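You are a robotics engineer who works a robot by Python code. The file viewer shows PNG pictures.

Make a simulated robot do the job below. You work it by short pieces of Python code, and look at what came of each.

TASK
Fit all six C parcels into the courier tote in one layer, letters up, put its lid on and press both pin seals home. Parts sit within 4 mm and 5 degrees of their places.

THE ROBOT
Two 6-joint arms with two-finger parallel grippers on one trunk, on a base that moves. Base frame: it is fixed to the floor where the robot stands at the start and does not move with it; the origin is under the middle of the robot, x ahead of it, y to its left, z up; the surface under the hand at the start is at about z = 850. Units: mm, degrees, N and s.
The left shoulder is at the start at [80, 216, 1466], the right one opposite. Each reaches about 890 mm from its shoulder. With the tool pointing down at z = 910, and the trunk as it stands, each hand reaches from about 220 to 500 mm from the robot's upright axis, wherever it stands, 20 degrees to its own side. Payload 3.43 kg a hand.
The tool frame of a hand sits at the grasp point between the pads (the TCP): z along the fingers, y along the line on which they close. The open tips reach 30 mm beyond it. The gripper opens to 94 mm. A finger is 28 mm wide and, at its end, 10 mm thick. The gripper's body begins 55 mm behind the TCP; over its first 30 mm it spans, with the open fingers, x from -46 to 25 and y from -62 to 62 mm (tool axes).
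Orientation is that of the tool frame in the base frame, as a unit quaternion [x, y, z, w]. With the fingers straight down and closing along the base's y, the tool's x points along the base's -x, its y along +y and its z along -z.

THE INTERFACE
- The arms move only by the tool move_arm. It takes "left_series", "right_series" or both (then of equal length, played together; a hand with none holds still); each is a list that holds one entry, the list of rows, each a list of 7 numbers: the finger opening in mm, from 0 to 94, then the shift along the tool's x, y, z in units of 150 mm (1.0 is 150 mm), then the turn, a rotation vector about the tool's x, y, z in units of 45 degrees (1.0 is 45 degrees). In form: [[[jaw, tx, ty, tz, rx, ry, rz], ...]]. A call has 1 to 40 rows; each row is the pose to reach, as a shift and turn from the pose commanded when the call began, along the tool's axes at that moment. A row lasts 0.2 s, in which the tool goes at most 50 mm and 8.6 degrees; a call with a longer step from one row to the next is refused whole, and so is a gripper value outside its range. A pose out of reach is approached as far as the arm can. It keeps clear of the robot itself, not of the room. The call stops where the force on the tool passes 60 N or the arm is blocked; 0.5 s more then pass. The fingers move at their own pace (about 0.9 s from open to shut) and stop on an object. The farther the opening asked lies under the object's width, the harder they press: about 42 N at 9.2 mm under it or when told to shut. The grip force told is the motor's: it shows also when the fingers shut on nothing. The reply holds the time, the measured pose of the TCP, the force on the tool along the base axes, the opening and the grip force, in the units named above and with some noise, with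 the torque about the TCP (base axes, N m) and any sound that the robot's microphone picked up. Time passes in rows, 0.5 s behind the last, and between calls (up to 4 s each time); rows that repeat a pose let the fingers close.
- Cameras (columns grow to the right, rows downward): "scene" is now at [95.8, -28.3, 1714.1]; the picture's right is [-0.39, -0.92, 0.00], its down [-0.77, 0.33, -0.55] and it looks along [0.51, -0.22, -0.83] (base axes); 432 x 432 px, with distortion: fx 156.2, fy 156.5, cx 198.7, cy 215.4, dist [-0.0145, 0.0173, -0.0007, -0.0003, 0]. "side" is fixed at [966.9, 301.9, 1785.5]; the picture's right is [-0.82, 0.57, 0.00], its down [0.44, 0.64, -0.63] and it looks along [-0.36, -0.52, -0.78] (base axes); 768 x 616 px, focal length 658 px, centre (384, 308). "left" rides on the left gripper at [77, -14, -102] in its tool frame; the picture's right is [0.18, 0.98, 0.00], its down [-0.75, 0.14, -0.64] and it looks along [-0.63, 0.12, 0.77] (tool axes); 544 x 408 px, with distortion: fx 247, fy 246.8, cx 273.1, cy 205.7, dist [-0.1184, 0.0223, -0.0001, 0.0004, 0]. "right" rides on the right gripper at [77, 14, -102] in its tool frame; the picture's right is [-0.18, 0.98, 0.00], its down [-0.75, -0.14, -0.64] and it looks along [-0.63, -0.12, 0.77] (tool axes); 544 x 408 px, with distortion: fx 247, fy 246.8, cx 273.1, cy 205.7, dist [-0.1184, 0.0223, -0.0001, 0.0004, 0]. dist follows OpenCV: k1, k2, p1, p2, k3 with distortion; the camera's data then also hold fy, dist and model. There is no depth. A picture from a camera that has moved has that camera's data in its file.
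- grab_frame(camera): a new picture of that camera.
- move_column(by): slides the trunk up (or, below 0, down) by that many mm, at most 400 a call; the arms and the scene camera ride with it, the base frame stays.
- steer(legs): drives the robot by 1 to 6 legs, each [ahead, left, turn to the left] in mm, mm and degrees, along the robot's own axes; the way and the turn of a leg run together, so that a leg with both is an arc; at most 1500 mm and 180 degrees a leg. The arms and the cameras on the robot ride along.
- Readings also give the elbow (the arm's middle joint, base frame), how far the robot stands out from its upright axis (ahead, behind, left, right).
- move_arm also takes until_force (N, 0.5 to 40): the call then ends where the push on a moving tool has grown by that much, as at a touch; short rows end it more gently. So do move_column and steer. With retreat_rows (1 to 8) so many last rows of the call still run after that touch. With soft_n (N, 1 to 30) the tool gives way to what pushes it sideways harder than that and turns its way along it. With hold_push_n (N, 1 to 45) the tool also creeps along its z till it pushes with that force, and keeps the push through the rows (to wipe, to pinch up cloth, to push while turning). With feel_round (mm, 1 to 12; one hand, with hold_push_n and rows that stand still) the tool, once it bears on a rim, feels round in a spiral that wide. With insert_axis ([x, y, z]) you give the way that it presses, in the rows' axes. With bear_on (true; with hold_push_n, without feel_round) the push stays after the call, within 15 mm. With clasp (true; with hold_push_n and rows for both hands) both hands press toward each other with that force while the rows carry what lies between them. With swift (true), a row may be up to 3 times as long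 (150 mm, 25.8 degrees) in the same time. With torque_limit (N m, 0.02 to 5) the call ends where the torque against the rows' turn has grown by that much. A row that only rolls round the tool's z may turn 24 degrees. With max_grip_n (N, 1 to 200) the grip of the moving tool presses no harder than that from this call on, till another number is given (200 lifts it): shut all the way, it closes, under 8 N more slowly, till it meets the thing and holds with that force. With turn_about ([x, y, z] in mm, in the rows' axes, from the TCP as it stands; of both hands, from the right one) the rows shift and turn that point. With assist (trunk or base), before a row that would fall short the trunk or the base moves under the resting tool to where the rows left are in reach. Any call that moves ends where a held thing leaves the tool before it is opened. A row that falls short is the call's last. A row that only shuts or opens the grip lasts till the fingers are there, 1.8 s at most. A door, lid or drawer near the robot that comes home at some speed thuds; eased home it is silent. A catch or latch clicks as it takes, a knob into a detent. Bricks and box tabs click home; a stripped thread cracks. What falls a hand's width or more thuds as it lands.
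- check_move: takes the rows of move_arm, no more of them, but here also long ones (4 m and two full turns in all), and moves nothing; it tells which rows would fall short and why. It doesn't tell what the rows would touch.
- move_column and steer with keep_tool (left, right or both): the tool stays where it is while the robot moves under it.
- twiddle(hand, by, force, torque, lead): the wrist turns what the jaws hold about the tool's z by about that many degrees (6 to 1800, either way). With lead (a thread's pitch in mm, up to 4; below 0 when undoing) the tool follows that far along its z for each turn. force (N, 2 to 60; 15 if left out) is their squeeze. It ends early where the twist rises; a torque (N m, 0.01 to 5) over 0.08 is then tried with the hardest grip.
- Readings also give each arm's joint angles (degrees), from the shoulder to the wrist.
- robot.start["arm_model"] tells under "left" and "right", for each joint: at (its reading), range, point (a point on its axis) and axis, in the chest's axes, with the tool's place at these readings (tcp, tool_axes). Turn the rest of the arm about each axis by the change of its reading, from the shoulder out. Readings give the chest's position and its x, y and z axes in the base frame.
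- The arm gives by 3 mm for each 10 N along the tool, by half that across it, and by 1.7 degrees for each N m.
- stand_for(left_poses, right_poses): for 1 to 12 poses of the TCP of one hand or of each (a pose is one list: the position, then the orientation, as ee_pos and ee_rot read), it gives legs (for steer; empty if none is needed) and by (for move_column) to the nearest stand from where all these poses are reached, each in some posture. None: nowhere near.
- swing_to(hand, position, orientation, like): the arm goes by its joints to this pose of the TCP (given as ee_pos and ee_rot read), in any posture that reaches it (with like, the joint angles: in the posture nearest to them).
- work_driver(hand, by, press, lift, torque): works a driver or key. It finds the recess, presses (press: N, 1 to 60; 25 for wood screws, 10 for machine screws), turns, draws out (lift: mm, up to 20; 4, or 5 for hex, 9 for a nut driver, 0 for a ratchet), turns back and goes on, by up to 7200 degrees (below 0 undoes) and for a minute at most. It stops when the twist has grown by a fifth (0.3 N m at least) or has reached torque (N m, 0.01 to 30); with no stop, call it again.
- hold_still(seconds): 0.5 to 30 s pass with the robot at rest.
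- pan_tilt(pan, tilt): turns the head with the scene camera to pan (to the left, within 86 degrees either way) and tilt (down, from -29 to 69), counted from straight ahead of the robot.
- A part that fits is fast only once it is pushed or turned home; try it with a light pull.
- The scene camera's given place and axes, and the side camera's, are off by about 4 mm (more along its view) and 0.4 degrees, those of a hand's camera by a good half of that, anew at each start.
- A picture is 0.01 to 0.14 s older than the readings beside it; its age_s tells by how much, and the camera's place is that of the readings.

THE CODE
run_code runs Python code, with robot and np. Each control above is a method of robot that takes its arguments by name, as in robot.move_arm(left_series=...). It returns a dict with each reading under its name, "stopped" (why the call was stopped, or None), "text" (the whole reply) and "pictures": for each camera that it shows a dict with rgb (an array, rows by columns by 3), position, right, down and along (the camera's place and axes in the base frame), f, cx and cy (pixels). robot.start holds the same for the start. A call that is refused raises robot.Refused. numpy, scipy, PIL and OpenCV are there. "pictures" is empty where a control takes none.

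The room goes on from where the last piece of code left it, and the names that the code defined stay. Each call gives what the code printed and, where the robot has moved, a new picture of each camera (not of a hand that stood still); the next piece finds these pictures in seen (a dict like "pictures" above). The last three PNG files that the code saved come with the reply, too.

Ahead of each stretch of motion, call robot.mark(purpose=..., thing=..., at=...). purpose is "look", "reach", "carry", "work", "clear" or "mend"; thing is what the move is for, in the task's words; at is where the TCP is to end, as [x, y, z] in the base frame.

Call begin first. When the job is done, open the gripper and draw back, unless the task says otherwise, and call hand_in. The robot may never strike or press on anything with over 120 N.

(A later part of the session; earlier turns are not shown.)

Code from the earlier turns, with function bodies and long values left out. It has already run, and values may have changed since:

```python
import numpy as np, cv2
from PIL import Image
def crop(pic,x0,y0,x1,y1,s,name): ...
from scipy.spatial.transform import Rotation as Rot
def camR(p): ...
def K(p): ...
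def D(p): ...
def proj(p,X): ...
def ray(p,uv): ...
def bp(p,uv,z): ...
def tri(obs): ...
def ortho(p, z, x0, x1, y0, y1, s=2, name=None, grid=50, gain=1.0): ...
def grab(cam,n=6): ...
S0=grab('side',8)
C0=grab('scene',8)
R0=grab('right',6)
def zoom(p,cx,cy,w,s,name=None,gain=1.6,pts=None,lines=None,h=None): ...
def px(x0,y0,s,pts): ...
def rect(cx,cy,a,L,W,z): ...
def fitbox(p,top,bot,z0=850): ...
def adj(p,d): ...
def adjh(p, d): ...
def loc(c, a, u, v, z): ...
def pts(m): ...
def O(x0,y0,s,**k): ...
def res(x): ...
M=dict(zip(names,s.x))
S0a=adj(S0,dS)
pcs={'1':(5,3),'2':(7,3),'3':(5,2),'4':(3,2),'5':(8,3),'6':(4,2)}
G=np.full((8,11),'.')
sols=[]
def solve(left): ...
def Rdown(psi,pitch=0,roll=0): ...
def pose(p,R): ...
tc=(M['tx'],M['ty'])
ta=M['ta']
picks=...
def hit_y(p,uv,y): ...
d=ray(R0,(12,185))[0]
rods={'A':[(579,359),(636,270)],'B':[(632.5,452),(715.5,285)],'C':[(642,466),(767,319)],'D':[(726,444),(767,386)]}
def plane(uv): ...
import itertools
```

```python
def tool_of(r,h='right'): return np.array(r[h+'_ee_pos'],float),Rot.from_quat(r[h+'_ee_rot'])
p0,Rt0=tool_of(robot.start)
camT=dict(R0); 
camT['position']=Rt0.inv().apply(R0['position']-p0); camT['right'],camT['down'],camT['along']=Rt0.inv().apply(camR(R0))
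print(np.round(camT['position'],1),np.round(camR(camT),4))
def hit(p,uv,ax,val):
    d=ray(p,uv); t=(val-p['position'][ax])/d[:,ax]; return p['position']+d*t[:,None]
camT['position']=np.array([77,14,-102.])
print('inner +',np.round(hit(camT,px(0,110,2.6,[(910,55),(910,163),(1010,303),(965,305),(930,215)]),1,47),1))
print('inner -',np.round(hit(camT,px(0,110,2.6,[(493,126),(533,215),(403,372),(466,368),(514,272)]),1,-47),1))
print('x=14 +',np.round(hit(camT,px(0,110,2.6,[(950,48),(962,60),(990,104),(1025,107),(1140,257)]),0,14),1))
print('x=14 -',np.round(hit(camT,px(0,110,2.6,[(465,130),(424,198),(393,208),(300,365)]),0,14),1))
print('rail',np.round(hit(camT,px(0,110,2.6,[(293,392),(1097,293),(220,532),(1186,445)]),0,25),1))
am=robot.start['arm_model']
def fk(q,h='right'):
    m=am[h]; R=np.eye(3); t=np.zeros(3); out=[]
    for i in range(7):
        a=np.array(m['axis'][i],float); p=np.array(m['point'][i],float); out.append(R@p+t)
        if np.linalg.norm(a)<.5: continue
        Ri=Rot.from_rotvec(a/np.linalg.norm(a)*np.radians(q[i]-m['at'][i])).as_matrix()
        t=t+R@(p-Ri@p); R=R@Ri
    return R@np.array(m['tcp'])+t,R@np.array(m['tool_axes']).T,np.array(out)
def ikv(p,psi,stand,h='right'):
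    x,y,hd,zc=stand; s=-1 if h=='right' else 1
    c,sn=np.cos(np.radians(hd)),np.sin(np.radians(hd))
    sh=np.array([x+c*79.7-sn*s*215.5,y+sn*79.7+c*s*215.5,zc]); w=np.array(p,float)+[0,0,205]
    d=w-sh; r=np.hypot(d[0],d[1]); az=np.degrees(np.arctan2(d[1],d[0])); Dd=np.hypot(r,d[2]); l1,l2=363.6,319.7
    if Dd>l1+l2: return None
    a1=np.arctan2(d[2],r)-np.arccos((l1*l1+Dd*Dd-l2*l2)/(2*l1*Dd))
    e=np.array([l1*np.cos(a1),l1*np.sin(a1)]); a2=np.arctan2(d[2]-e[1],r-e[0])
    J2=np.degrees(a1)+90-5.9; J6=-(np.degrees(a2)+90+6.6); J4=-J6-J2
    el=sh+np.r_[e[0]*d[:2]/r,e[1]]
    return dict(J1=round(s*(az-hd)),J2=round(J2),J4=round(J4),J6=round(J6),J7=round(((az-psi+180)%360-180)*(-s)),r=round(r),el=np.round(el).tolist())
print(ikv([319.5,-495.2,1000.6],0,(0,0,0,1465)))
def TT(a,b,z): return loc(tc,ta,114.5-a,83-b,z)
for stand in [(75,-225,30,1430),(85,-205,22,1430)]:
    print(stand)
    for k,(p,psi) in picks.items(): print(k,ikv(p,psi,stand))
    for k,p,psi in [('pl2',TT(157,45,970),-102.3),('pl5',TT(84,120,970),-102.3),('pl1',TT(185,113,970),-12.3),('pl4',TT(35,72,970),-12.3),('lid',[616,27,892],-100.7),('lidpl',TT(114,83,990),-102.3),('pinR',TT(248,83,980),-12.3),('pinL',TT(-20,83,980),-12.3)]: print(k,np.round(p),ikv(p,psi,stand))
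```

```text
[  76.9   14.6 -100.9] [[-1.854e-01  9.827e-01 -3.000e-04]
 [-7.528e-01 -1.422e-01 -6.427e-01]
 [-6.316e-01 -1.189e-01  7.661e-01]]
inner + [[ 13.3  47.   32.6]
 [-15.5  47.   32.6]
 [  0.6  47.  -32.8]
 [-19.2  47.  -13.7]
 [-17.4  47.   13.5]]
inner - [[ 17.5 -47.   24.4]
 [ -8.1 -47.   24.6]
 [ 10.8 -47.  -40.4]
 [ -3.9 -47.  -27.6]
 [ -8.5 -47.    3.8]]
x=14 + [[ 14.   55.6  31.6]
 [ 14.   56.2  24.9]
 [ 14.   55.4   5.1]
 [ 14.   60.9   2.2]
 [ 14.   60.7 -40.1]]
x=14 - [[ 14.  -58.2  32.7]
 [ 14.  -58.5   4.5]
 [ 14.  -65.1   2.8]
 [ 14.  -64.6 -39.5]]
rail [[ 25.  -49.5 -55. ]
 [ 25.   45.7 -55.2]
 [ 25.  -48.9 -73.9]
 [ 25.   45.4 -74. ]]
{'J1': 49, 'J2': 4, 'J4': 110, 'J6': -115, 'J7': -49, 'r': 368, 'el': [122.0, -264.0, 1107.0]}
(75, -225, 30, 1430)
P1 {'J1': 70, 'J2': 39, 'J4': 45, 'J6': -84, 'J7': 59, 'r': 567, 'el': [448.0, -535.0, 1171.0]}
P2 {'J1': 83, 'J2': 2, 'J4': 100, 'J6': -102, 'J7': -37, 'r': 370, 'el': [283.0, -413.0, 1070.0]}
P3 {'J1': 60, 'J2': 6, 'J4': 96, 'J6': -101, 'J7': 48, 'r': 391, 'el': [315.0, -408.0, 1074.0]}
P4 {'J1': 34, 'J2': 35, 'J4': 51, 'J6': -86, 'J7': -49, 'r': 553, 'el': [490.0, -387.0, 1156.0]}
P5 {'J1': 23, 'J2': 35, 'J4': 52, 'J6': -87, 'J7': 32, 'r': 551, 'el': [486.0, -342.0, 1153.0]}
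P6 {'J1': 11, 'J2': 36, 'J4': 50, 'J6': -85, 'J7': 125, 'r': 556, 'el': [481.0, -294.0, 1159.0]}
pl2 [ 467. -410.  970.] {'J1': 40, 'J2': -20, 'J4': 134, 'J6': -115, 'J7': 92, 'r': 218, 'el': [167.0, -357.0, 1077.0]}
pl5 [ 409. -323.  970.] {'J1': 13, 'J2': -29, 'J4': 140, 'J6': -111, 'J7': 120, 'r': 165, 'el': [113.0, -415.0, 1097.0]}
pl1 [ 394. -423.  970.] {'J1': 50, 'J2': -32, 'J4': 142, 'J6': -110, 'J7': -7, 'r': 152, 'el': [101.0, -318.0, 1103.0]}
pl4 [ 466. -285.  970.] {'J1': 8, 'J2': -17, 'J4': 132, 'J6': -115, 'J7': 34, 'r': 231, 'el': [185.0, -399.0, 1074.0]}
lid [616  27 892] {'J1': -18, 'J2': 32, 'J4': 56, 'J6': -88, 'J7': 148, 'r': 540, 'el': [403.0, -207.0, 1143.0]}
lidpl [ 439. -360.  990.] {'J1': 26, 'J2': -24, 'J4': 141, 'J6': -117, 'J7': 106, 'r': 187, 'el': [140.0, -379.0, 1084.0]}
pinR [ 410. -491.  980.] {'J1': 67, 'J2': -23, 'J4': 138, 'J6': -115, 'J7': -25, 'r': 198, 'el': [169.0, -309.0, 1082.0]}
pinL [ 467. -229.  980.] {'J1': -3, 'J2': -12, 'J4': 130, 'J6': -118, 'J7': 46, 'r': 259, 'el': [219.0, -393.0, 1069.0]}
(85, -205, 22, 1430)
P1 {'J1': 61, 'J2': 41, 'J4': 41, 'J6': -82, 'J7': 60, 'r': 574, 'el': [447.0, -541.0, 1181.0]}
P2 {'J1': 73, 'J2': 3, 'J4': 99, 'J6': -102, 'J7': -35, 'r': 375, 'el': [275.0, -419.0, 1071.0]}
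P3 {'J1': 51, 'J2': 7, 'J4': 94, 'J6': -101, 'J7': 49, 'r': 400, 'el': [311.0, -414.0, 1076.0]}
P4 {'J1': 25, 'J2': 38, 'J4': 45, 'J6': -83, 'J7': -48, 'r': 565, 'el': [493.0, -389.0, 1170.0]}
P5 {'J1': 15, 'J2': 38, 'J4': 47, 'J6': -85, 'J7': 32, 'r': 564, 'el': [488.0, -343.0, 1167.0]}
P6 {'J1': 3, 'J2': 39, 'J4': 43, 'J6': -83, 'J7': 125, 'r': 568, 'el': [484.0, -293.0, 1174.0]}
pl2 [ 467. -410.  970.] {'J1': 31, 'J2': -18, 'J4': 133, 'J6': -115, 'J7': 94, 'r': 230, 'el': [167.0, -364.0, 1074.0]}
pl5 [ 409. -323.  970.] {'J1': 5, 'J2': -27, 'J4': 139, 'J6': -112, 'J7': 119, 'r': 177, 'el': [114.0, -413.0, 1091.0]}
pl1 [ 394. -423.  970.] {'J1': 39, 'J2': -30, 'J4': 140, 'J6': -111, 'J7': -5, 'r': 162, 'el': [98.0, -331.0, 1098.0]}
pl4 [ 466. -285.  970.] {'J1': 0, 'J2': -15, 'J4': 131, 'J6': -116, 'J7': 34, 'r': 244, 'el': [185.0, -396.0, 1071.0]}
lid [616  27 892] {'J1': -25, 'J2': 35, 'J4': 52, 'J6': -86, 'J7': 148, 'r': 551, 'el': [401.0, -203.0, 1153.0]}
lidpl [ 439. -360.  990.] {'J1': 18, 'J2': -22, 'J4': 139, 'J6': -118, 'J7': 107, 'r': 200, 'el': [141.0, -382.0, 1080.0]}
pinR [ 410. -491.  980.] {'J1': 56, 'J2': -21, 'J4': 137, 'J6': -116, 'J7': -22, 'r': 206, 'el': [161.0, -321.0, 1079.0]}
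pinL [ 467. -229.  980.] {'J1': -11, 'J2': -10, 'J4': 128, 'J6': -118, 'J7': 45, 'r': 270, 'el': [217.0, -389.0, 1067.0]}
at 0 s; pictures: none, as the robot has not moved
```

```python
CMD={'right':(np.array([319.5,-495.2,1000.6]),Rdown(0)),'left':(np.array([525.1,-90.2,1081.5]),Rdown(0))}
def row(base,p,R,jaw):
    p0,R0_=base
    return [float(jaw)]+list(map(float,R0_.inv().apply(np.array(p,float)-p0)/150))+list(map(float,np.degrees((R0_.inv()*R).as_rotvec())/45))
sh=np.array([79.7,-215.5])
for r,az,z,psi in [(540,-30,895,0),(560,-30,895,0),(575,-30,895,0),(590,-30,895,0),(160,-50,895,-42),(160,-50,990,-42),(160,-12,990,-132),(160,-12,895,-132),(250,0,1000,-42),(250,0,1020,-42),(540,18,895,-130),(540,18,895,50)]:
    p=np.r_[sh+r*np.array([np.cos(np.radians(az)),np.sin(np.radians(az))]),z]
    print(r,az,z,psi,robot.check_move(right_series=[[row(CMD['right'],p,Rdown(psi),94)]])['text'])
```

```text
540 -30 895 0 every row is in reach
560 -30 895 0 every row is in reach
575 -30 895 0 every row is in reach
590 -30 895 0 right hand would fall short: row 1 (row 1: the arm is stretched; short by 13.0 mm and 0.0 degrees; the last pose is in reach with the trunk moved by -150.0 mm; with assist the robot looks for a place from which the rows are in reach)
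160 -50 895 -42 right hand would fall short: row 1 (row 1: the arm would meet the robot's body; short by 124.0 mm and 22.0 degrees; no clear posture reaches the last pose from here; it does with the base -71.0 mm ahead and -71.0 to the left; it does with the tool turned by [-22.0, 20.0, 0.0] degrees about the base axes; with assist the robot looks for a place from which the rows are in reach)
160 -50 990 -42 right hand would fall short: row 1 (row 1: the arm would meet the robot's body; short by 100.0 mm and 20.0 degrees; no clear posture reaches the last pose from here; it does with the base -71.0 mm ahead and 71.0 to the left; it does with the tool turned by [-22.0, 20.0, 0.0] degrees about the base axes; with assist the robot looks for a place from which the rows are in reach)
160 -12 990 -132 right hand would fall short: row 1 (row 1: the arm would meet the robot's body; short by 123.0 mm and 62.0 degrees; another posture of the arm reaches the last pose; with assist the robot looks for a place from which the rows are in reach)
160 -12 895 -132 right hand would fall short: row 1 (row 1: the arm would meet the robot's body; short by 149.0 mm and 70.0 degrees; another posture of the arm reaches the last pose; with assist the robot looks for a place from which the rows are in reach)
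250 0 1000 -42 every row is in reach
250 0 1020 -42 right hand would fall short: row 1 (row 1: joint 5 at its end (1 is at the shoulder); short by 234.0 mm and 35.0 degrees; no clear posture reaches the last pose from here; it does with the base 100.0 mm ahead and 0.0 to the left; it does with the tool turned by [11.0, -10.0, 0.0] degrees about the base axes; with assist the robot looks for a place from which the rows are in reach)
540 18 895 -130 right hand would fall short: row 1 (row 1: the arm would meet the other arm; short by 172.0 mm and 42.0 degrees; no clear posture reaches the last pose from here; it does with the base 200.0 mm ahead and 0.0 to the left; with assist the robot looks for a place from which the rows are in reach)
540 18 895 50 right hand would fall short: row 1 (row 1: the arm would meet the other arm; short by 174.0 mm and 17.0 degrees; no clear posture reaches the last pose from here; it does with the base 200.0 mm ahead and 0.0 to the left; with assist the robot looks for a place from which the rows are in reach)
at 0 s; pictures: scene, side
```

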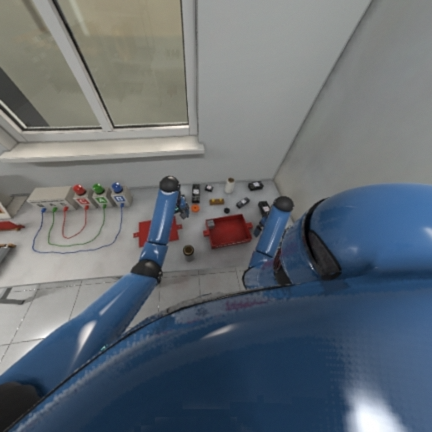

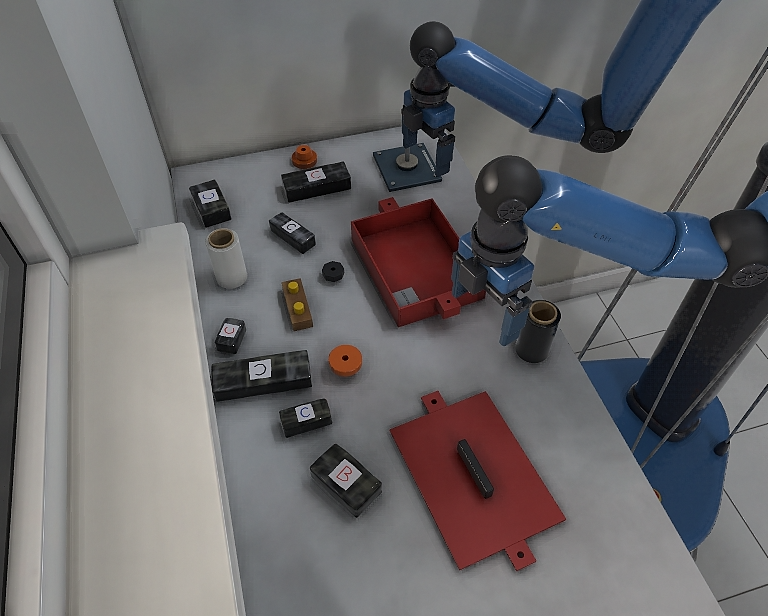

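```python
def ok(p,psi):
    t=robot.check_move(right_series=[[row(CMD['right'],p,Rdown(psi),94)]])['text']
    return 'o' if t.startswith('every') else ('B' if "robot's body" in t else ('A' if 'other arm' in t else 'x'))
for z in (895,935,990):
    print('z',z)
    for az in (-70,-50,-35,-20,-5,10):
        s=''
        for r in range(140,300,15):
            p=np.r_[sh+r*np.array([np.cos(np.radians(az)),np.sin(np.radians(az))]),z]
            s+=ok(p,-42)
        print(az,s)
print(list(range(140,300,15)))
```

```text
z 895
-70 BBBBBBBBBoo
-50 BBBBBBBBBoo
-35 BBBBBBBBooo
-20 BBBBBBooooo
-5 BBBBooooooo
10 BBBoooooooo
z 935
-70 BBBBBBBBBoo
-50 BBBBBBBBBoo
-35 BBBBBBBBooo
-20 BBBBBoooooo
-5 BBBBooooooo
10 BBBoooooooo
z 990
-70 BBBBBBBBooo
-50 BBBBBBBBooo
-35 BBBBBBBoooo
-20 BBBBBoooooo
-5 BBBoooooooo
10 BBooooooooo
[140, 155, 170, 185, 200, 215, 230, 245, 260, 275, 290]
at 0 s; pictures: scene, side
```

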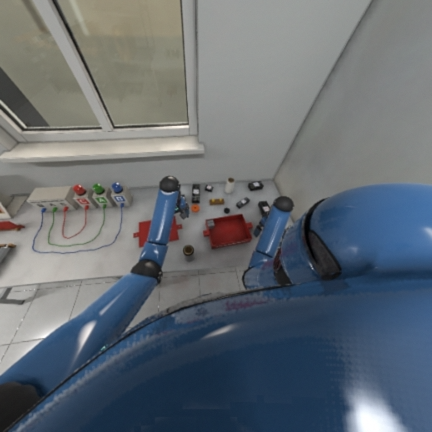

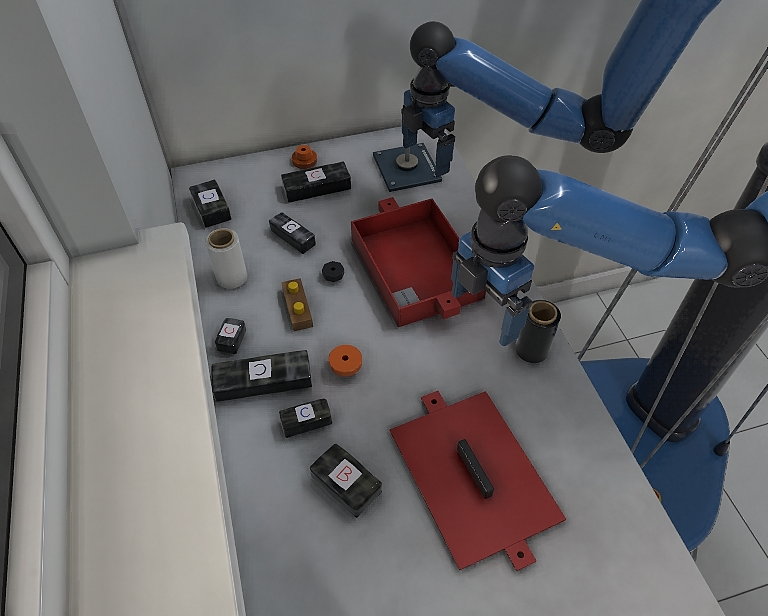

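```python
pk={k:pose(p,Rdown(psi)) for k,(p,psi) in picks.items()}
pl={'P2':pose(TT(157,45,900),Rdown(-102.3)),'P1':pose(TT(185,113,900),Rdown(-12.3)),'P5':pose(TT(84,120,900),Rdown(-102.3)),'P4':pose(TT(35,72,900),Rdown(-12.3)),'P6':pose(TT(120,83,900),Rdown(-12.3)),'P3':pose(TT(63,80,905),Rdown(-12.3)),'pinR':pose(TT(248,83,950),Rdown(-12.3)),'pinL':pose(TT(-20,83,950),Rdown(-12.3))}
pk['lid']=pose([616,27,892],Rdown(-100.7))
def sf(**k):
    try: return robot.stand_for(**k)['text'].replace('\n',' ')
    except Exception as e: return str(e)
print('R all',sf(right_poses=[pk[k] for k in ('P1','P4','P5','P6','lid')]+[pl[k] for k in ('P1','P5','pinR','P4')]))
print('both',sf(right_poses=[pk['P1'],pk['P2'],pk['P3'],pl['P1'],pl['P2'],pl['pinR']],left_poses=[pk[k] for k in ('P4','P5','P6','lid')]+[pl[k] for k in ('P5','P4','P6')]))
print('both2',sf(right_poses=[pk['P1'],pk['P2'],pk['P3'],pk['P4'],pl['P1'],pl['P2'],pl['P4']],left_poses=[pk[k] for k in ('P5','P6','lid')]+[pl[k] for k in ('P5','P6')]))
print('R12',sf(right_poses=[pk['P1'],pk['P2'],pl['P1'],pl['P2']]))
print('Lrest',sf(left_poses=[pk[k] for k in ('P3','P4','P5','P6','lid')]+[pl[k] for k in ('P5','P4','P6','pinR','pinL')]))
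print('Rrest',sf(right_poses=[pk[k] for k in ('P3','P4','P5','P6','lid')]+[pl[k] for k in ('P5','P4','P6','pinR','pinL')]))
```

```text
R all legs: None by: None
both legs: None by: None
both2 legs: None by: None
R12 legs: [[75.0, -300.0, 0.0], [0.0, 0.0, 15.0]] by: -100.0
Lrest legs: None by: None
Rrest legs: None by: None
at 0 s; pictures: scene, side
```

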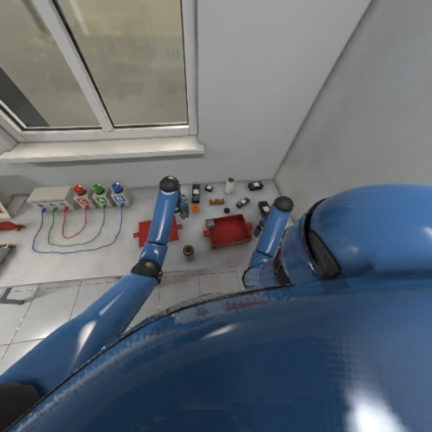

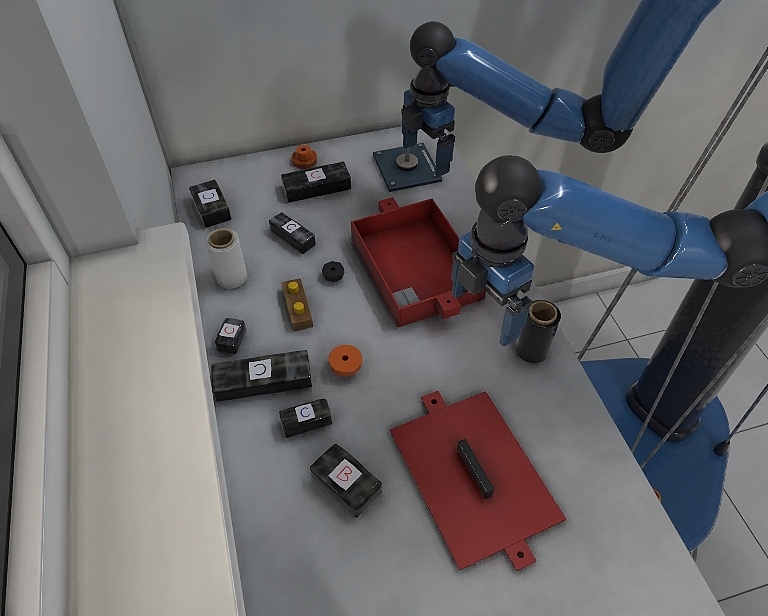

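```python
NA=np.radians(-18.8); nv=np.array([np.cos(NA),np.sin(NA)]); tv=np.array([-np.sin(NA),np.cos(NA)])
def nt(p): return np.round([np.dot(p[:2],nv),np.dot(p[:2],tv)],1)
def fromnt(n,t): return n*nv+t*tv
seenst=set()
for n in (850,900,940,980,1020,1080):
    for t in (-400,-300,-200,-100,0,100):
        for h in ('left','right'):
            r=robot.stand_for(**{h+'_poses':[pose(np.r_[fromnt(n,t),895],Rdown(-19))]})
            if r['legs']:
                L=np.array(r['legs']).sum(0); seenst.add((*nt(L[:2]),round(L[2]+18.8)))
            elif r['legs'] is None and t==0: print(n,t,h,None)
for s_ in sorted(seenst): print([float(v) for v in s_])
```

```text
1020 0 left None
1080 0 left None
1080 0 right None
[142.0, 48.3, -41.0]
[143.5, -188.8, -41.0]
[143.5, -188.8, 49.0]
[164.7, 214.5, 34.0]
[166.2, -22.7, -71.0]
[166.2, -22.7, -41.0]
[166.2, -22.7, 34.0]
[166.2, -22.7, 49.0]
[166.2, -22.7, 79.0]
[167.7, -259.8, -71.0]
[167.7, -259.8, -41.0]
[167.7, -259.8, 49.0]
at 0 s; pictures: scene, side
```

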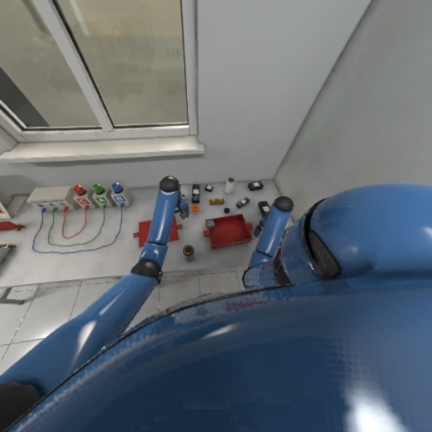

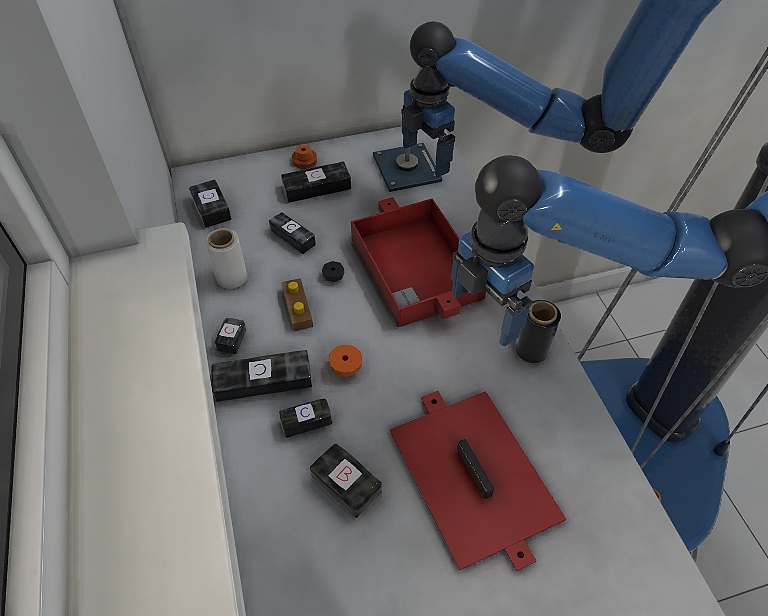

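```python
far={'P1':(688,-734),'P2':(475,-667),'P3':(591,-567),'P4':(804,-407),'P5':(792,-299.5),'P6':(778.5,-194),'lid':(616,27),'pinR':(660,-425),'pinL':(675,-375)}
near={'P2':[TT(157,48,0),TT(157,20,0)],'P1':[TT(183,113,0),TT(220,113,0)],'P5':[TT(84,120,0),TT(84,155,0)],'P4':[TT(38,72,0),TT(0,72,0)],'P6':[TT(120,83,0)],'P3':[TT(63,80,0)],'lid':[TT(114,83,0)],'pinR':[TT(248,83,0)],'pinL':[TT(-20,83,0)]}
def rinfo(p,st,h):
    x,y,hd=st; s=-1 if h=='right' else 1; c,sn=np.cos(np.radians(hd)),np.sin(np.radians(hd))
    d=np.array(p[:2])-[x+c*79.7-sn*s*215.5,y+sn*79.7+c*s*215.5]; r=np.hypot(*d); az=-s*(np.degrees(np.arctan2(d[1],d[0]))-hd)
    return r,az,r-np.interp(az,[-70,-50,-35,-20,-5,10,40],[272,272,255,225,195,180,170])
def evalst(st,keys,hands):
    out={}
    for k in keys:
        best=None
        for h in hands:
            r,az,_=rinfo(far[k],st,h); inn=[rinfo(p,st,h) for p in near[k]]
            if az>50 or max(i[1] for i in inn)>55 or min(i[2] for i in inn)<12: continue
            if best is None or r<best[1]: best=(h[0],round(r))
        if best is None: return None
        out[k]=best
    return out
def search(keys,hands,top=4):
    L=[]
    for rel in range(-50,55,5):
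        nmax=min(185,160+max(0,30-abs(rel)))
        for n in np.arange(nmax,60,-10):
            for t in range(-260,100,10):
                st=(*fromnt(n,t),rel-18.8); o=evalst(st,keys,hands)
                if o: L.append((max(v[1] for v in o.values()),n,t,rel,o))
    L.sort(key=lambda a:a[0])
    for l in L[:top]: print(l)
    print()
search(list(far),['right']); search(list(far),['left']); search(list(far),['left','right'])
search(['P1','P2'],['right']); rest=[k for k in far if k not in('P1','P2')]
search(rest,['right']);search(rest,['left']);search(rest,['left','right'])
```

```text
(638, np.int64(165), -140, 15, {'P1': ('r', 608), 'P2': ('r', 397), 'P3': ('r', 445), 'P4': ('r', 628), 'P5': ('r', 625), 'P6': ('r', 638), 'lid': ('r', 617), 'pinR': ('r', 484), 'pinL': ('r', 500)})
(638, np.int64(145), -110, 15, {'P1': ('r', 635), 'P2': ('r', 427), 'P3': ('r', 467), 'P4': ('r', 638), 'P5': ('r', 629), 'P6': ('r', 637), 'lid': ('r', 600), 'pinR': ('r', 496), 'pinL': ('r', 508)})
(639, np.int64(160), -90, 10, {'P1': ('r', 639), 'P2': ('r', 433), 'P3': ('r', 470), 'P4': ('r', 637), 'P5': ('r', 627), 'P6': ('r', 633), 'lid': ('r', 593), 'pinR': ('r', 496), 'pinL': ('r', 507)})
(640, np.int64(155), -130, 15, {'P1': ('r', 620), 'P2': ('r', 410), 'P3': ('r', 455), 'P4': ('r', 634), 'P5': ('r', 629), 'P6': ('r', 640), 'lid': ('r', 613), 'pinR': ('r', 491), 'pinL': ('r', 505)})

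(721, np.int64(180), -260, -10, {'P1': ('l', 721), 'P2': ('l', 556), 'P3': ('l', 529), 'P4': ('l', 600), 'P5': ('l', 551), 'P6': ('l', 520), 'lid': ('l', 399), 'pinR': ('l', 483), 'pinL': ('l', 470)})
(727, np.int64(155), -250, -15, {'P1': ('l', 727), 'P2': ('l', 561), 'P3': ('l', 536), 'P4': ('l', 608), 'P5': ('l', 560), 'P6': ('l', 528), 'lid': ('l', 405), 'pinR': ('l', 491), 'pinL': ('l', 478)})
(727, np.int64(180), -250, -10, {'P1': ('l', 727), 'P2': ('l', 564), 'P3': ('l', 535), 'P4': ('l', 601), 'P5': ('l', 551), 'P6': ('l', 517), 'lid': ('l', 392), 'pinR': ('l', 486), 'pinL': ('l', 472)})
(728, np.int64(175), -220, -15, {'P1': ('l', 728), 'P2': ('l', 571), 'P3': ('l', 536), 'P4': ('l', 592), 'P5': ('l', 539), 'P6': ('l', 502), 'lid': ('l', 370), 'pinR': ('l', 480), 'pinL': ('l', 464)})

(626, np.int64(175), -160, 15, {'P1': ('r', 594), 'P2': ('r', 380), 'P3': ('r', 434), 'P4': ('r', 625), 'P5': ('r', 626), 'P6': ('l', 603), 'lid': ('l', 409), 'pinR': ('r', 481), 'pinL': ('r', 498)})
(630, np.int64(180), -130, 10, {'P1': ('r', 609), 'P2': ('r', 398), 'P3': ('r', 447), 'P4': ('r', 630), 'P5': ('r', 627), 'P6': ('l', 579), 'lid': ('l', 376), 'pinR': ('r', 486), 'pinL': ('r', 502)})
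(631, np.int64(175), -170, 15, {'P1': ('r', 591), 'P2': ('r', 377), 'P3': ('r', 435), 'P4': ('r', 629), 'P5': ('r', 631), 'P6': ('l', 603), 'lid': ('l', 413), 'pinR': ('r', 484), 'pinL': ('r', 503)})
(631, np.int64(165), -150, 15, {'P1': ('r', 605), 'P2': ('r', 393), 'P3': ('r', 445), 'P4': ('r', 631), 'P5': ('r', 630), 'P6': ('l', 613), 'lid': ('l', 415), 'pinR': ('r', 487), 'pinL': ('r', 504)})

(562, np.int64(165), -260, 25, {'P1': ('r', 562), 'P2': ('r', 341)})
(563, np.int64(165), -250, 25, {'P1': ('r', 563), 'P2': ('r', 343)})
(564, np.int64(165), -240, 25, {'P1': ('r', 564), 'P2': ('r', 345)})
(565, np.int64(165), -230, 25, {'P1': ('r', 565), 'P2': ('r', 347)})

(616, np.int64(165), -100, 15, {'P3': ('r', 448), 'P4': ('r', 616), 'P5': ('r', 607), 'P6': ('r', 614), 'lid': ('r', 582), 'pinR': ('r', 474), 'pinL': ('r', 486)})
(618, np.int64(175), -120, 15, {'P3': ('r', 436), 'P4': ('r', 612), 'P5': ('r', 607), 'P6': ('r', 618), 'lid': ('r', 595), 'pinR': ('r', 469), 'pinL': ('r', 483)})
(620, np.int64(165), -110, 15, {'P3': ('r', 447), 'P4': ('r', 619), 'P5': ('r', 611), 'P6': ('r', 620), 'lid': ('r', 590), 'pinR': ('r', 476), 'pinL': ('r', 489)})
(621, np.int64(155), -80, 15, {'P3': ('r', 461), 'P4': ('r', 621), 'P5': ('r', 608), 'P6': ('r', 611), 'lid': ('r', 569), 'pinR': ('r', 480), 'pinL': ('r', 490)})

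(564, np.int64(160), -20, -45, {'P3': ('l', 564), 'P4': ('l', 561), 'P5': ('l', 489), 'P6': ('l', 431), 'lid': ('l', 253), 'pinR': ('l', 474), 'pinL': ('l', 446)})
(566, np.int64(160), -50, -40, {'P3': ('l', 561), 'P4': ('l', 566), 'P5': ('l', 495), 'P6': ('l', 440), 'lid': ('l', 268), 'pinR': ('l', 475), 'pinL': ('l', 448)})
(567, np.int64(160), 10, -50, {'P3': ('l', 567), 'P4': ('l', 558), 'P5': ('l', 484), 'P6': ('l', 424), 'lid': ('l', 241), 'pinR': ('l', 475), 'pinL': ('l', 445)})
(569, np.int64(160), -40, -40, {'P3': ('l', 568), 'P4': ('l', 569), 'P5': ('l', 497), 'P6': ('l', 440), 'lid': ('l', 262), 'pinR': ('l', 481), 'pinL': ('l', 453)})

(564, np.int64(160), -20, -45, {'P3': ('l', 564), 'P4': ('l', 561), 'P5': ('l', 489), 'P6': ('l', 431), 'lid': ('l', 253), 'pinR': ('l', 474), 'pinL': ('l', 446)})
(566, np.int64(160), -50, -40, {'P3': ('l', 561), 'P4': ('l', 566), 'P5': ('l', 495), 'P6': ('l', 440), 'lid': ('l', 268), 'pinR': ('l', 475), 'pinL': ('l', 448)})
(567, np.int64(160), 10, -50, {'P3': ('l', 567), 'P4': ('l', 558), 'P5': ('l', 484), 'P6': ('l', 424), 'lid': ('l', 241), 'pinR': ('l', 475), 'pinL': ('l', 445)})
(569, np.int64(160), -40, -40, {'P3': ('l', 568), 'P4': ('l', 569), 'P5': ('l', 497), 'P6': ('l', 440), 'lid': ('l', 262), 'pinR': ('l', 481), 'pinL': ('l', 453)})
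at 0 s; pictures: none, as the robot has not moved
```

```python
ps=[robot.grab_frame(camera='right') for i in range(6)]
print(ps[0].keys())
for r in ps: print(r['pictures']['right']['position'],r['pictures']['right']['along'])
stA=(*fromnt(160,-230),25-18.8); stB=(*fromnt(158,-55),-39-18.8)
print(stA,stB)
def rel(st,p,psi):
    R=Rot.from_euler('z',-st[2],degrees=True); return R.apply(np.array(p,float)-[st[0],st[1],0]),psi-st[2]
def chk(st,h,p,psi,via=None):
    q,a=rel(st,p,psi); rows=[row(CMD[h],v[0],Rdown(v[1]),94) for v in (via or [])]+[row(CMD[h],q,Rdown(a),94)]
    return robot.check_move(**{h+'_series':[rows]})['text'][:150]
for k,p,psi in [('P1',[688,-734,900],-98.6),('P1',[688,-734,900],81.4),('P2',[475,-667,900],-16.3),('pl2',TT(157,48,900),-102.3),('pl2',TT(157,48,985),-102.3),('pl2',TT(157,48,985),77.7),('pl1',TT(183,113,900),-12.3),('pl1',TT(220,120,900),-12.3),('pl1',TT(220,120,985),-12.3)]:
    print(k,psi,ikv(p,psi,(*stA,1465)),chk(stA,'right',p,psi))
via=[([540,200,1000],0)]
for k,p,psi in [('P5',[798,-302,900],-24.3),('P4',[804,-407,892],44.9),('P6',[778,-194,892],73.6),('P6',[778,-194,892],-106.4),('P3',[591,-567,895],-77.9),('lid',[616,27,892],-100.7),('lid',[616,27,985],-100.7),('pin',[660,-425,905],-12.3)]:
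    print(k,psi,ikv(p,psi,(*stB,1465),'left'),chk(stB,'left',p,psi,via))
for k,p,psi in [('pl5',TT(84,120,900),-102.3),('pl5',TT(84,150,900),-102.3),('pl5',TT(84,150,985),-102.3),('pl4',TT(0,72,900),-12.3),('pl4',TT(30,72,985),-12.3),('pinL',TT(-20,83,940),-12.3),('pinL',TT(-20,83,990),-12.3),('pinR',TT(248,83,990),-12.3),('lid',TT(114,83,995),-102.3)]:
    print(k,psi,ikv(p,psi,(*stB,1465),'left'),chk(stB,'left',p,psi,via))
```

```text
dict_keys(['stopped', 'text', 'taken', 'pictures'])
[ 242.8 -480.6 1101.7] [ 0.6301 -0.1189 -0.7674]
[ 242.8 -480.6 1101.7] [ 0.6301 -0.1189 -0.7674]
[ 242.8 -480.6 1101.7] [ 0.6301 -0.1189 -0.7674]
[ 242.8 -480.6 1101.7] [ 0.6301 -0.1189 -0.7674]
[ 242.8 -480.6 1101.7] [ 0.6301 -0.1189 -0.7674]
[ 242.8 -480.6 1101.7] [ 0.6301 -0.1189 -0.7674]
(np.float64(77.3427717154939), np.float64(-269.291841063492), 6.199999999999999) (np.float64(131.8459698606019), np.float64(-102.98368915278405), -57.8)
P1 -98.6 {'J1': 33, 'J2': 43, 'J4': 31, 'J6': -74, 'J7': 72, 'r': 570, 'el': [425.0, -600.0, 1227.0]} every row is in reach
P1 81.4 {'J1': 33, 'J2': 43, 'J4': 31, 'J6': -74, 'J7': -108, 'r': 570, 'el': [425.0, -600.0, 1227.0]} every row is in reach
P2 -16.3 {'J1': 39, 'J2': -1, 'J4': 98, 'J6': -97, 'J7': -17, 'r': 352, 'el': [207.0, -493.0, 1103.0]} every row is in reach
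pl2 -102.3 {'J1': -7, 'J2': -10, 'J4': 107, 'J6': -97, 'J7': 115, 'r': 292, 'el': [152.0, -481.0, 1102.0]} every row is in reach
pl2 -102.3 {'J1': -7, 'J2': -8, 'J4': 121, 'J6': -113, 'J7': 115, 'r': 292, 'el': [165.0, -478.0, 1102.0]} every row is in reach
pl2 77.7 {'J1': -7, 'J2': -8, 'J4': 121, 'J6': -113, 'J7': -65, 'r': 292, 'el': [165.0, -478.0, 1102.0]} every row is in reach
pl1 -12.3 {'J1': -8, 'J2': -22, 'J4': 116, 'J6': -95, 'J7': 26, 'r': 222, 'el': [85.0, -499.0, 1115.0]} every row is in reach
pl1 -12.3 {'J1': 1, 'J2': -25, 'J4': 119, 'J6': -94, 'J7': 18, 'r': 201, 'el': [62.0, -486.0, 1121.0]} every row is in reach
pl1 -12.3 {'J1': 1, 'J2': -24, 'J4': 133, 'J6': -110, 'J7': 18, 'r': 201, 'el': [70.0, -485.0, 1119.0]} every row is in reach
P5 -24.3 {'J1': 29, 'J2': 26, 'J4': 62, 'J6': -88, 'J7': 5, 'r': 505, 'el': [522.0, -148.0, 1155.0]} every row is in reach
P4 44.9 {'J1': 20, 'J2': 44, 'J4': 27, 'J6': -72, 'J7': 83, 'r': 569, 'el': [576.0, -228.0, 1232.0]} every row is in reach
P6 73.6 {'J1': 40, 'J2': 14, 'J4': 78, 'J6': -92, 'J7': 92, 'r': 443, 'el': [475.0, -95.0, 1124.0]} every row is in reach
P6 -106.4 {'J1': 40, 'J2': 14, 'J4': 78, 'J6': -92, 'J7': -88, 'r': 443, 'el': [475.0, -95.0, 1124.0]} every row is in reach
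P3 -77.9 {'J1': -8, 'J2': 41, 'J4': 35, 'J6': -75, 'J7': -13, 'r': 563, 'el': [467.0, -296.0, 1215.0]} every row is in reach
lid -100.7 {'J1': 75, 'J2': -13, 'J4': 109, 'J6': -95, 'J7': -118, 'r': 272, 'el': [311.0, -70.0, 1105.0]} left hand would fall short: row 2 (row 2: the arm would meet the robot's body; short by 166.0 mm and 15.0 degrees; another posture of the arm reaches 
lid -100.7 {'J1': 75, 'J2': -12, 'J4': 124, 'J6': -112, 'J7': -118, 'r': 272, 'el': [323.0, -66.0, 1103.0]} left hand would fall short: row 2 (row 2: the arm would meet the robot's body; short by 131.0 mm and 12.0 degrees; another posture of the arm reaches 
pin -12.3 {'J1': 7, 'J2': 20, 'J4': 71, 'J6': -92, 'J7': 38, 'r': 478, 'el': [458.0, -179.0, 1138.0]} every row is in reach
pl5 -102.3 {'J1': -21, 'J2': -13, 'J4': 110, 'J6': -97, 'J7': -23, 'r': 272, 'el': [348.0, -9.0, 1104.0]} every row is in reach
pl5 -102.3 {'J1': -27, 'J2': -15, 'J4': 111, 'J6': -96, 'J7': -17, 'r': 262, 'el': [352.0, 2.0, 1106.0]} every row is in reach
pl5 -102.3 {'J1': -27, 'J2': -13, 'J4': 125, 'J6': -112, 'J7': -17, 'r': 262, 'el': [353.0, -10.0, 1104.0]} every row is in reach
pl4 -12.3 {'J1': -1, 'J2': -21, 'J4': 116, 'J6': -95, 'J7': 47, 'r': 228, 'el': [309.0, 23.0, 1113.0]} every row is in reach
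pl4 -12.3 {'J1': -6, 'J2': -15, 'J4': 127, 'J6': -112, 'J7': 51, 'r': 251, 'el': [331.0, -4.0, 1106.0]} every row is in reach
pinL -12.3 {'J1': 0, 'J2': -24, 'J4': 125, 'J6': -101, 'J7': 45, 'r': 206, 'el': [296.0, 40.0, 1119.0]} every row is in reach
pinL -12.3 {'J1': 0, 'J2': -23, 'J4': 133, 'J6': -111, 'J7': 45, 'r': 206, 'el': [301.0, 32.0, 1117.0]} every row is in reach
pinR -12.3 {'J1': -25, 'J2': 15, 'J4': 95, 'J6': -109, 'J7': 71, 'r': 439, 'el': [372.0, -182.0, 1124.0]} every row is in reach
lid -102.3 {'J1': -17, 'J2': -4, 'J4': 119, 'J6': -115, 'J7': -27, 'r': 315, 'el': [360.0, -66.0, 1102.0]} every row is in reach
at 0 s; pictures: scene, side
```

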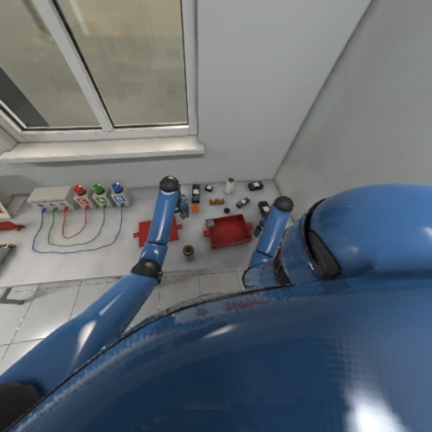

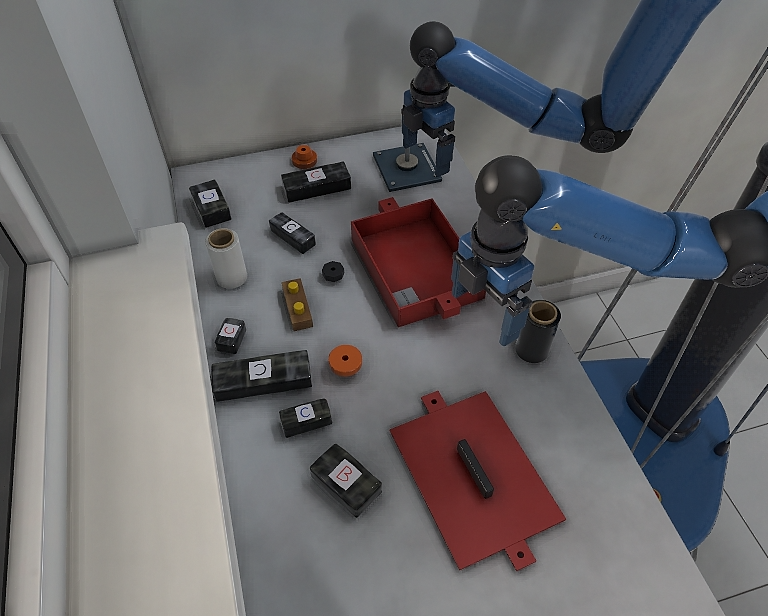

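```python
def yaw_of(R):
    x=R.apply([1,0,0]); return np.degrees(np.arctan2(-x[1],-x[0]))
CUR={'right':np.array([319.0,-495.3,1000.0,0,0,94.]),'left':np.array([524.5,-90.2,1081.0,0,0,94.])}  # x y z yaw pitch jaw
LAST={}
def W(p,psi,jaw,pitch=0): return np.r_[np.array(p,float),psi,pitch,jaw]
def plan(a,wps,v=42,w=7.5,blend=35,n=None,ease=0.3):
    Pn=[np.array(a,float)]+[np.array(x,float) for x in wps]
    dense=[Pn[0]]
    for i in range(1,len(Pn)-1):
        l0=np.linalg.norm((Pn[i]-Pn[i-1])[:3]);l1=np.linalg.norm((Pn[i+1]-Pn[i])[:3])
        b=blend[i-1] if np.ndim(blend) else blend
        f0=min(.5,b/max(l0,1e-6));f1=min(.5,b/max(l1,1e-6))
        A=Pn[i]+(Pn[i-1]-Pn[i])*f0;Bq=Pn[i]+(Pn[i+1]-Pn[i])*f1
        for t in np.linspace(0,1,12): dense.append((1-t)**2*A+2*t*(1-t)*Pn[i]+t*t*Bq)
    dense.append(Pn[-1]); dense=np.array(dense); d=np.diff(dense,axis=0)
    ds=np.maximum.reduce([np.linalg.norm(d[:,:3],axis=1)/v,np.hypot(d[:,3],d[:,4])/w,np.abs(d[:,5])/25,np.full(len(d),1e-9)])
    s=np.r_[0,np.cumsum(ds)]; S=s[-1]
    N=n or max(2,int(np.ceil(S+min(2.5,S))))
    ta_=min(0.5,max(1e-3,1-S/N)) if n is None else min(ease,max(1e-3,1-S/N)); t=np.arange(1,N+1)/N; vm=1/(1-ta_)
    u=np.where(t<ta_,vm*t*t/2/ta_,np.where(t>1-ta_,1-vm*(1-t)**2/2/ta_,vm*(t-ta_/2)))
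    return np.array([np.interp(u*S,s,dense[:,k]) for k in range(6)]).T
def rows_of(h,traj):
    c=CUR[h]; base=(c[:3],Rdown(c[3],c[4]))
    return [row(base,x[:3],Rdown(x[3],x[4]),np.clip(x[5],0,94)) for x in traj]
def report(r,hands):
    LAST.update({k:v for k,v in r.items() if k!='pictures'})
    for h in hands:
        p,R=tool_of(r,h); z=R.apply([0,0,1])
        print(h,'t',r['t'],'pos',p,'yaw %.1f'%yaw_of(R),'tilt',np.round(np.degrees(z[:2]),1),'err',np.round(p-CUR[h][:3],1),'F',r[h+'_wrist_force'],'gap',r[h+'_finger_gap'],'grip',r[h+'_finger_force'])
    print('stopped:',r['stopped'],'| chest',r.get('chest position'),[l for l in r['text'].split('\n') if any(w in l for w in('sound','short','click','thud','heard','mean','felt'))])
def sync(h,r,jaw=None):
    p,R=tool_of(r,h); y=yaw_of(R); y=CUR[h][3]+(y-CUR[h][3]+180)%360-180
    CUR[h][:3]=p; CUR[h][3]=y
    if jaw is not None: CUR[h][5]=jaw
def run(check=True,**k):
    tr={h:np.array(k.pop(h)) for h in ('left','right') if h in k}
    ser={h+'_series':[rows_of(h,t)] for h,t in tr.items()}
    if check:
        c=robot.check_move(**ser)['text']
        if not c.startswith('every'): print('NOT RUN:',c); return None
    r=robot.move_arm(**ser,**k)
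    for h,t in tr.items():
        CUR[h]=t[-1].copy()
    report(r,tr)
    if r['stopped']:
        for h in tr: sync(h,r)
    return r
stA=(*fromnt(161,-240),25-18.8)
q,a=rel(stA,[474,-667,980],-16.3); print(stA,q,a)
tl=plan(CUR['left'],[W([580,180,1060],15,94),W([470,410,1005],32,94)],blend=200)
tr=plan(CUR['right'],[W(q,a,80)],n=len(tl))
print(len(tl))
robot.mark(purpose='reach',thing='long C parcel right of the tote',at=[474,-667,980])
r=run(left=tl,right=tr)
```

```text
(np.float64(75.06676402330447), np.float64(-279.0805993598794), 6.199999999999999) [ 354.70481577 -428.73497855  980.        ] -22.5
16
NOT RUN: left hand would fall short: row 3, 4, 5, 6, 7, 8, 9, 10, 11, 12, 13, 14, 15, 16 (row 3: joint 5 at its end (1 is at the shoulder); short by 31.0 mm and 2.0 degrees; another posture of the arm reaches the last pose; with assist the robot looks for a place from which the rows are in reach)
at 0 s; pictures: scene, side
```

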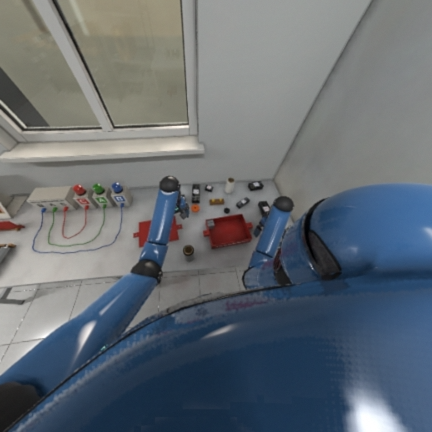

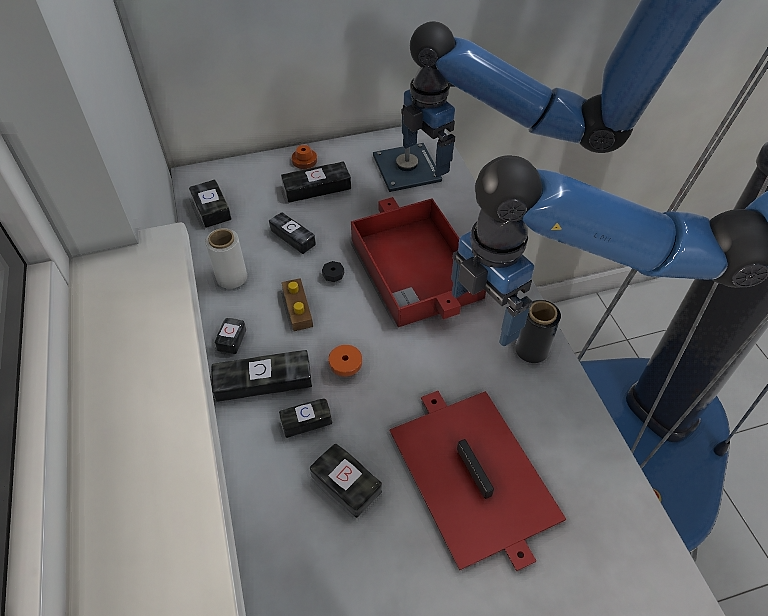

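```python
tl=plan(CUR['left'],[W([600,130,1015],14,94),W([470,410,1000],32,94)],blend=200)
tr=plan(CUR['right'],[W(q,a,80)],n=len(tl))
print(len(tl),[ikv(x[:3],x[3],(0,0,0,1465),'left')['J6'] for x in tl])
robot.mark(purpose='reach',thing='long C parcel right of the tote',at=[474,-667,980])
r=run(left=tl,right=tr)
```

```text
16 [-114, -114, -114, -112, -111, -110, -110, -110, -110, -111, -111, -111, -112, -111, -111, -111]
left t 4.2 pos [ 469.1  410.8 1000.6] yaw 32.0 tilt [-0.1 -0. ] err [-0.9  0.8  0.6] F [-0.1, 0.4, -0.3] gap 94.0 grip 0.0
right t 4.2 pos [ 355.5 -429.4  978.6] yaw -22.6 tilt [-0.  -0.1] err [ 0.8 -0.7 -1.4] F [-0.3, -0.1, -0.5] gap 79.9 grip 0.0
stopped: None | chest [-0.1, 0.8, 1465.0] []
at 4 s; pictures: scene, right, left, side
```

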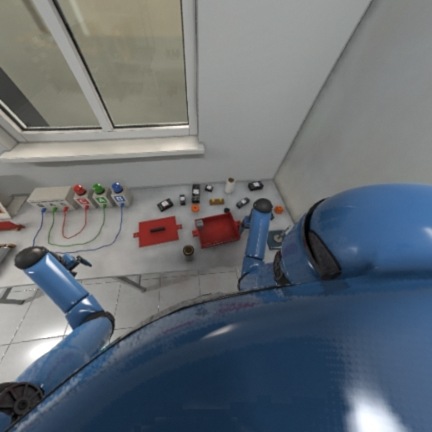

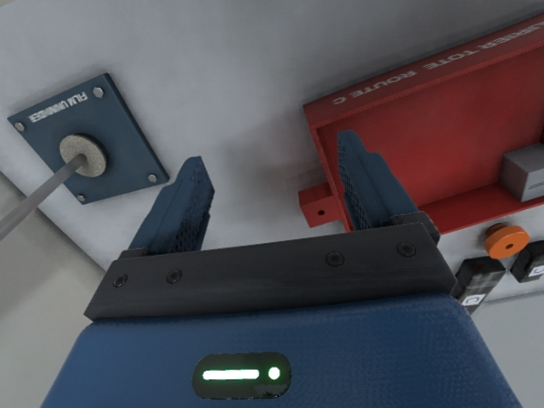

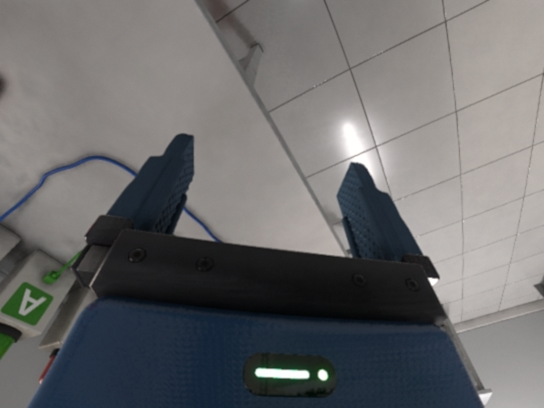

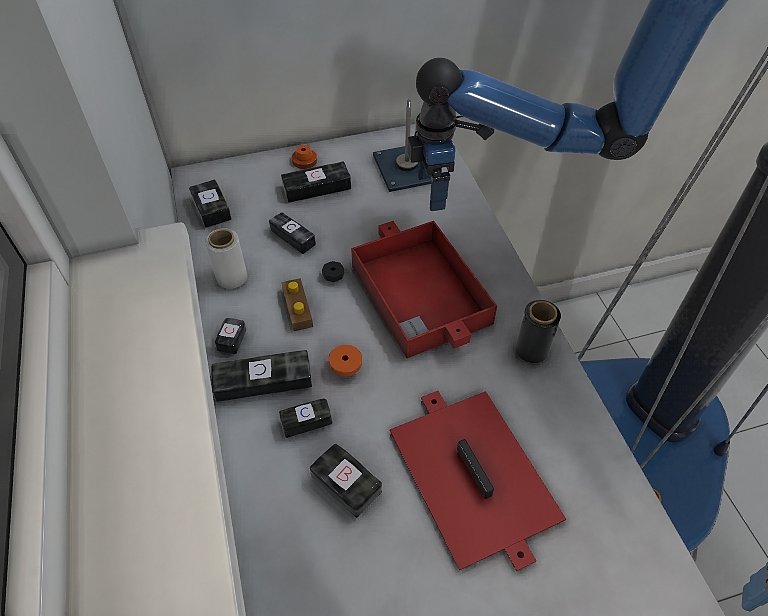

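```python
print(r['text'])
S1=grab('side',6);R1=grab('right',4);C1=grab('scene',4);L1=grab('left',2)
zoom(S1,425,280,170,7,'a.png',h=170)
zoom(R1,420,150,250,5,'b.png',h=280)
d=np.abs(S1['rgb'].astype(int)-S0['rgb']).sum(2); Image.fromarray(np.clip(d*2,0,255).astype(np.uint8)).save('c.png')
```

```text
t: 4.2
left_ee_pos: [469.1, 410.8, 1000.6]
left_ee_rot: [-0.276, 0.961, 0.0, -0.001]
left_wrist_force: [-0.1, 0.4, -0.3]
left_torque: [0.0, -0.01, -0.04]
left_finger_gap: 94.0
left_finger_force: 0.0
left_joint angles: [26.7, 14.4, 0.0, 97.1, -0.1, -111.7, 5.3]
left_elbow: [195.9, 269.6, 1122.5]
right_ee_pos: [355.5, -429.4, 978.6]
right_ee_rot: [0.196, 0.981, -0.001, 0.0]
right_wrist_force: [-0.3, -0.1, -0.5]
right_torque: [0.02, 0.01, 0.0]
right_finger_gap: 79.9
right_finger_force: 0.0
right_joint angles: [37.9, 0.2, 0.0, 111.1, -0.1, -111.3, -15.4]
right_elbow: [111.0, -238.5, 1103.2]
left joints allow a turn about the tool's z of: [170.0, -160.0]
right joints allow a turn about the tool's z of: [180.0, -150.0]
trunk travel left (down, up): [-797.0, 43.0]
robot x, y, heading: [-1.5, 3.5, -0.0]
stands out: [520.0, 337.0, 472.0, 486.0]
chest position: [-0.1, 0.8, 1465.0]
chest axes: [[1.0, 0.0, -0.0001], [0.0, 1.0, -0.0001], [0.0001, 0.0001, 1.0]]
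head pan, tilt: [-23.2, 56.5]
at 4 s; pictures: a.png, b.png, c.png
```

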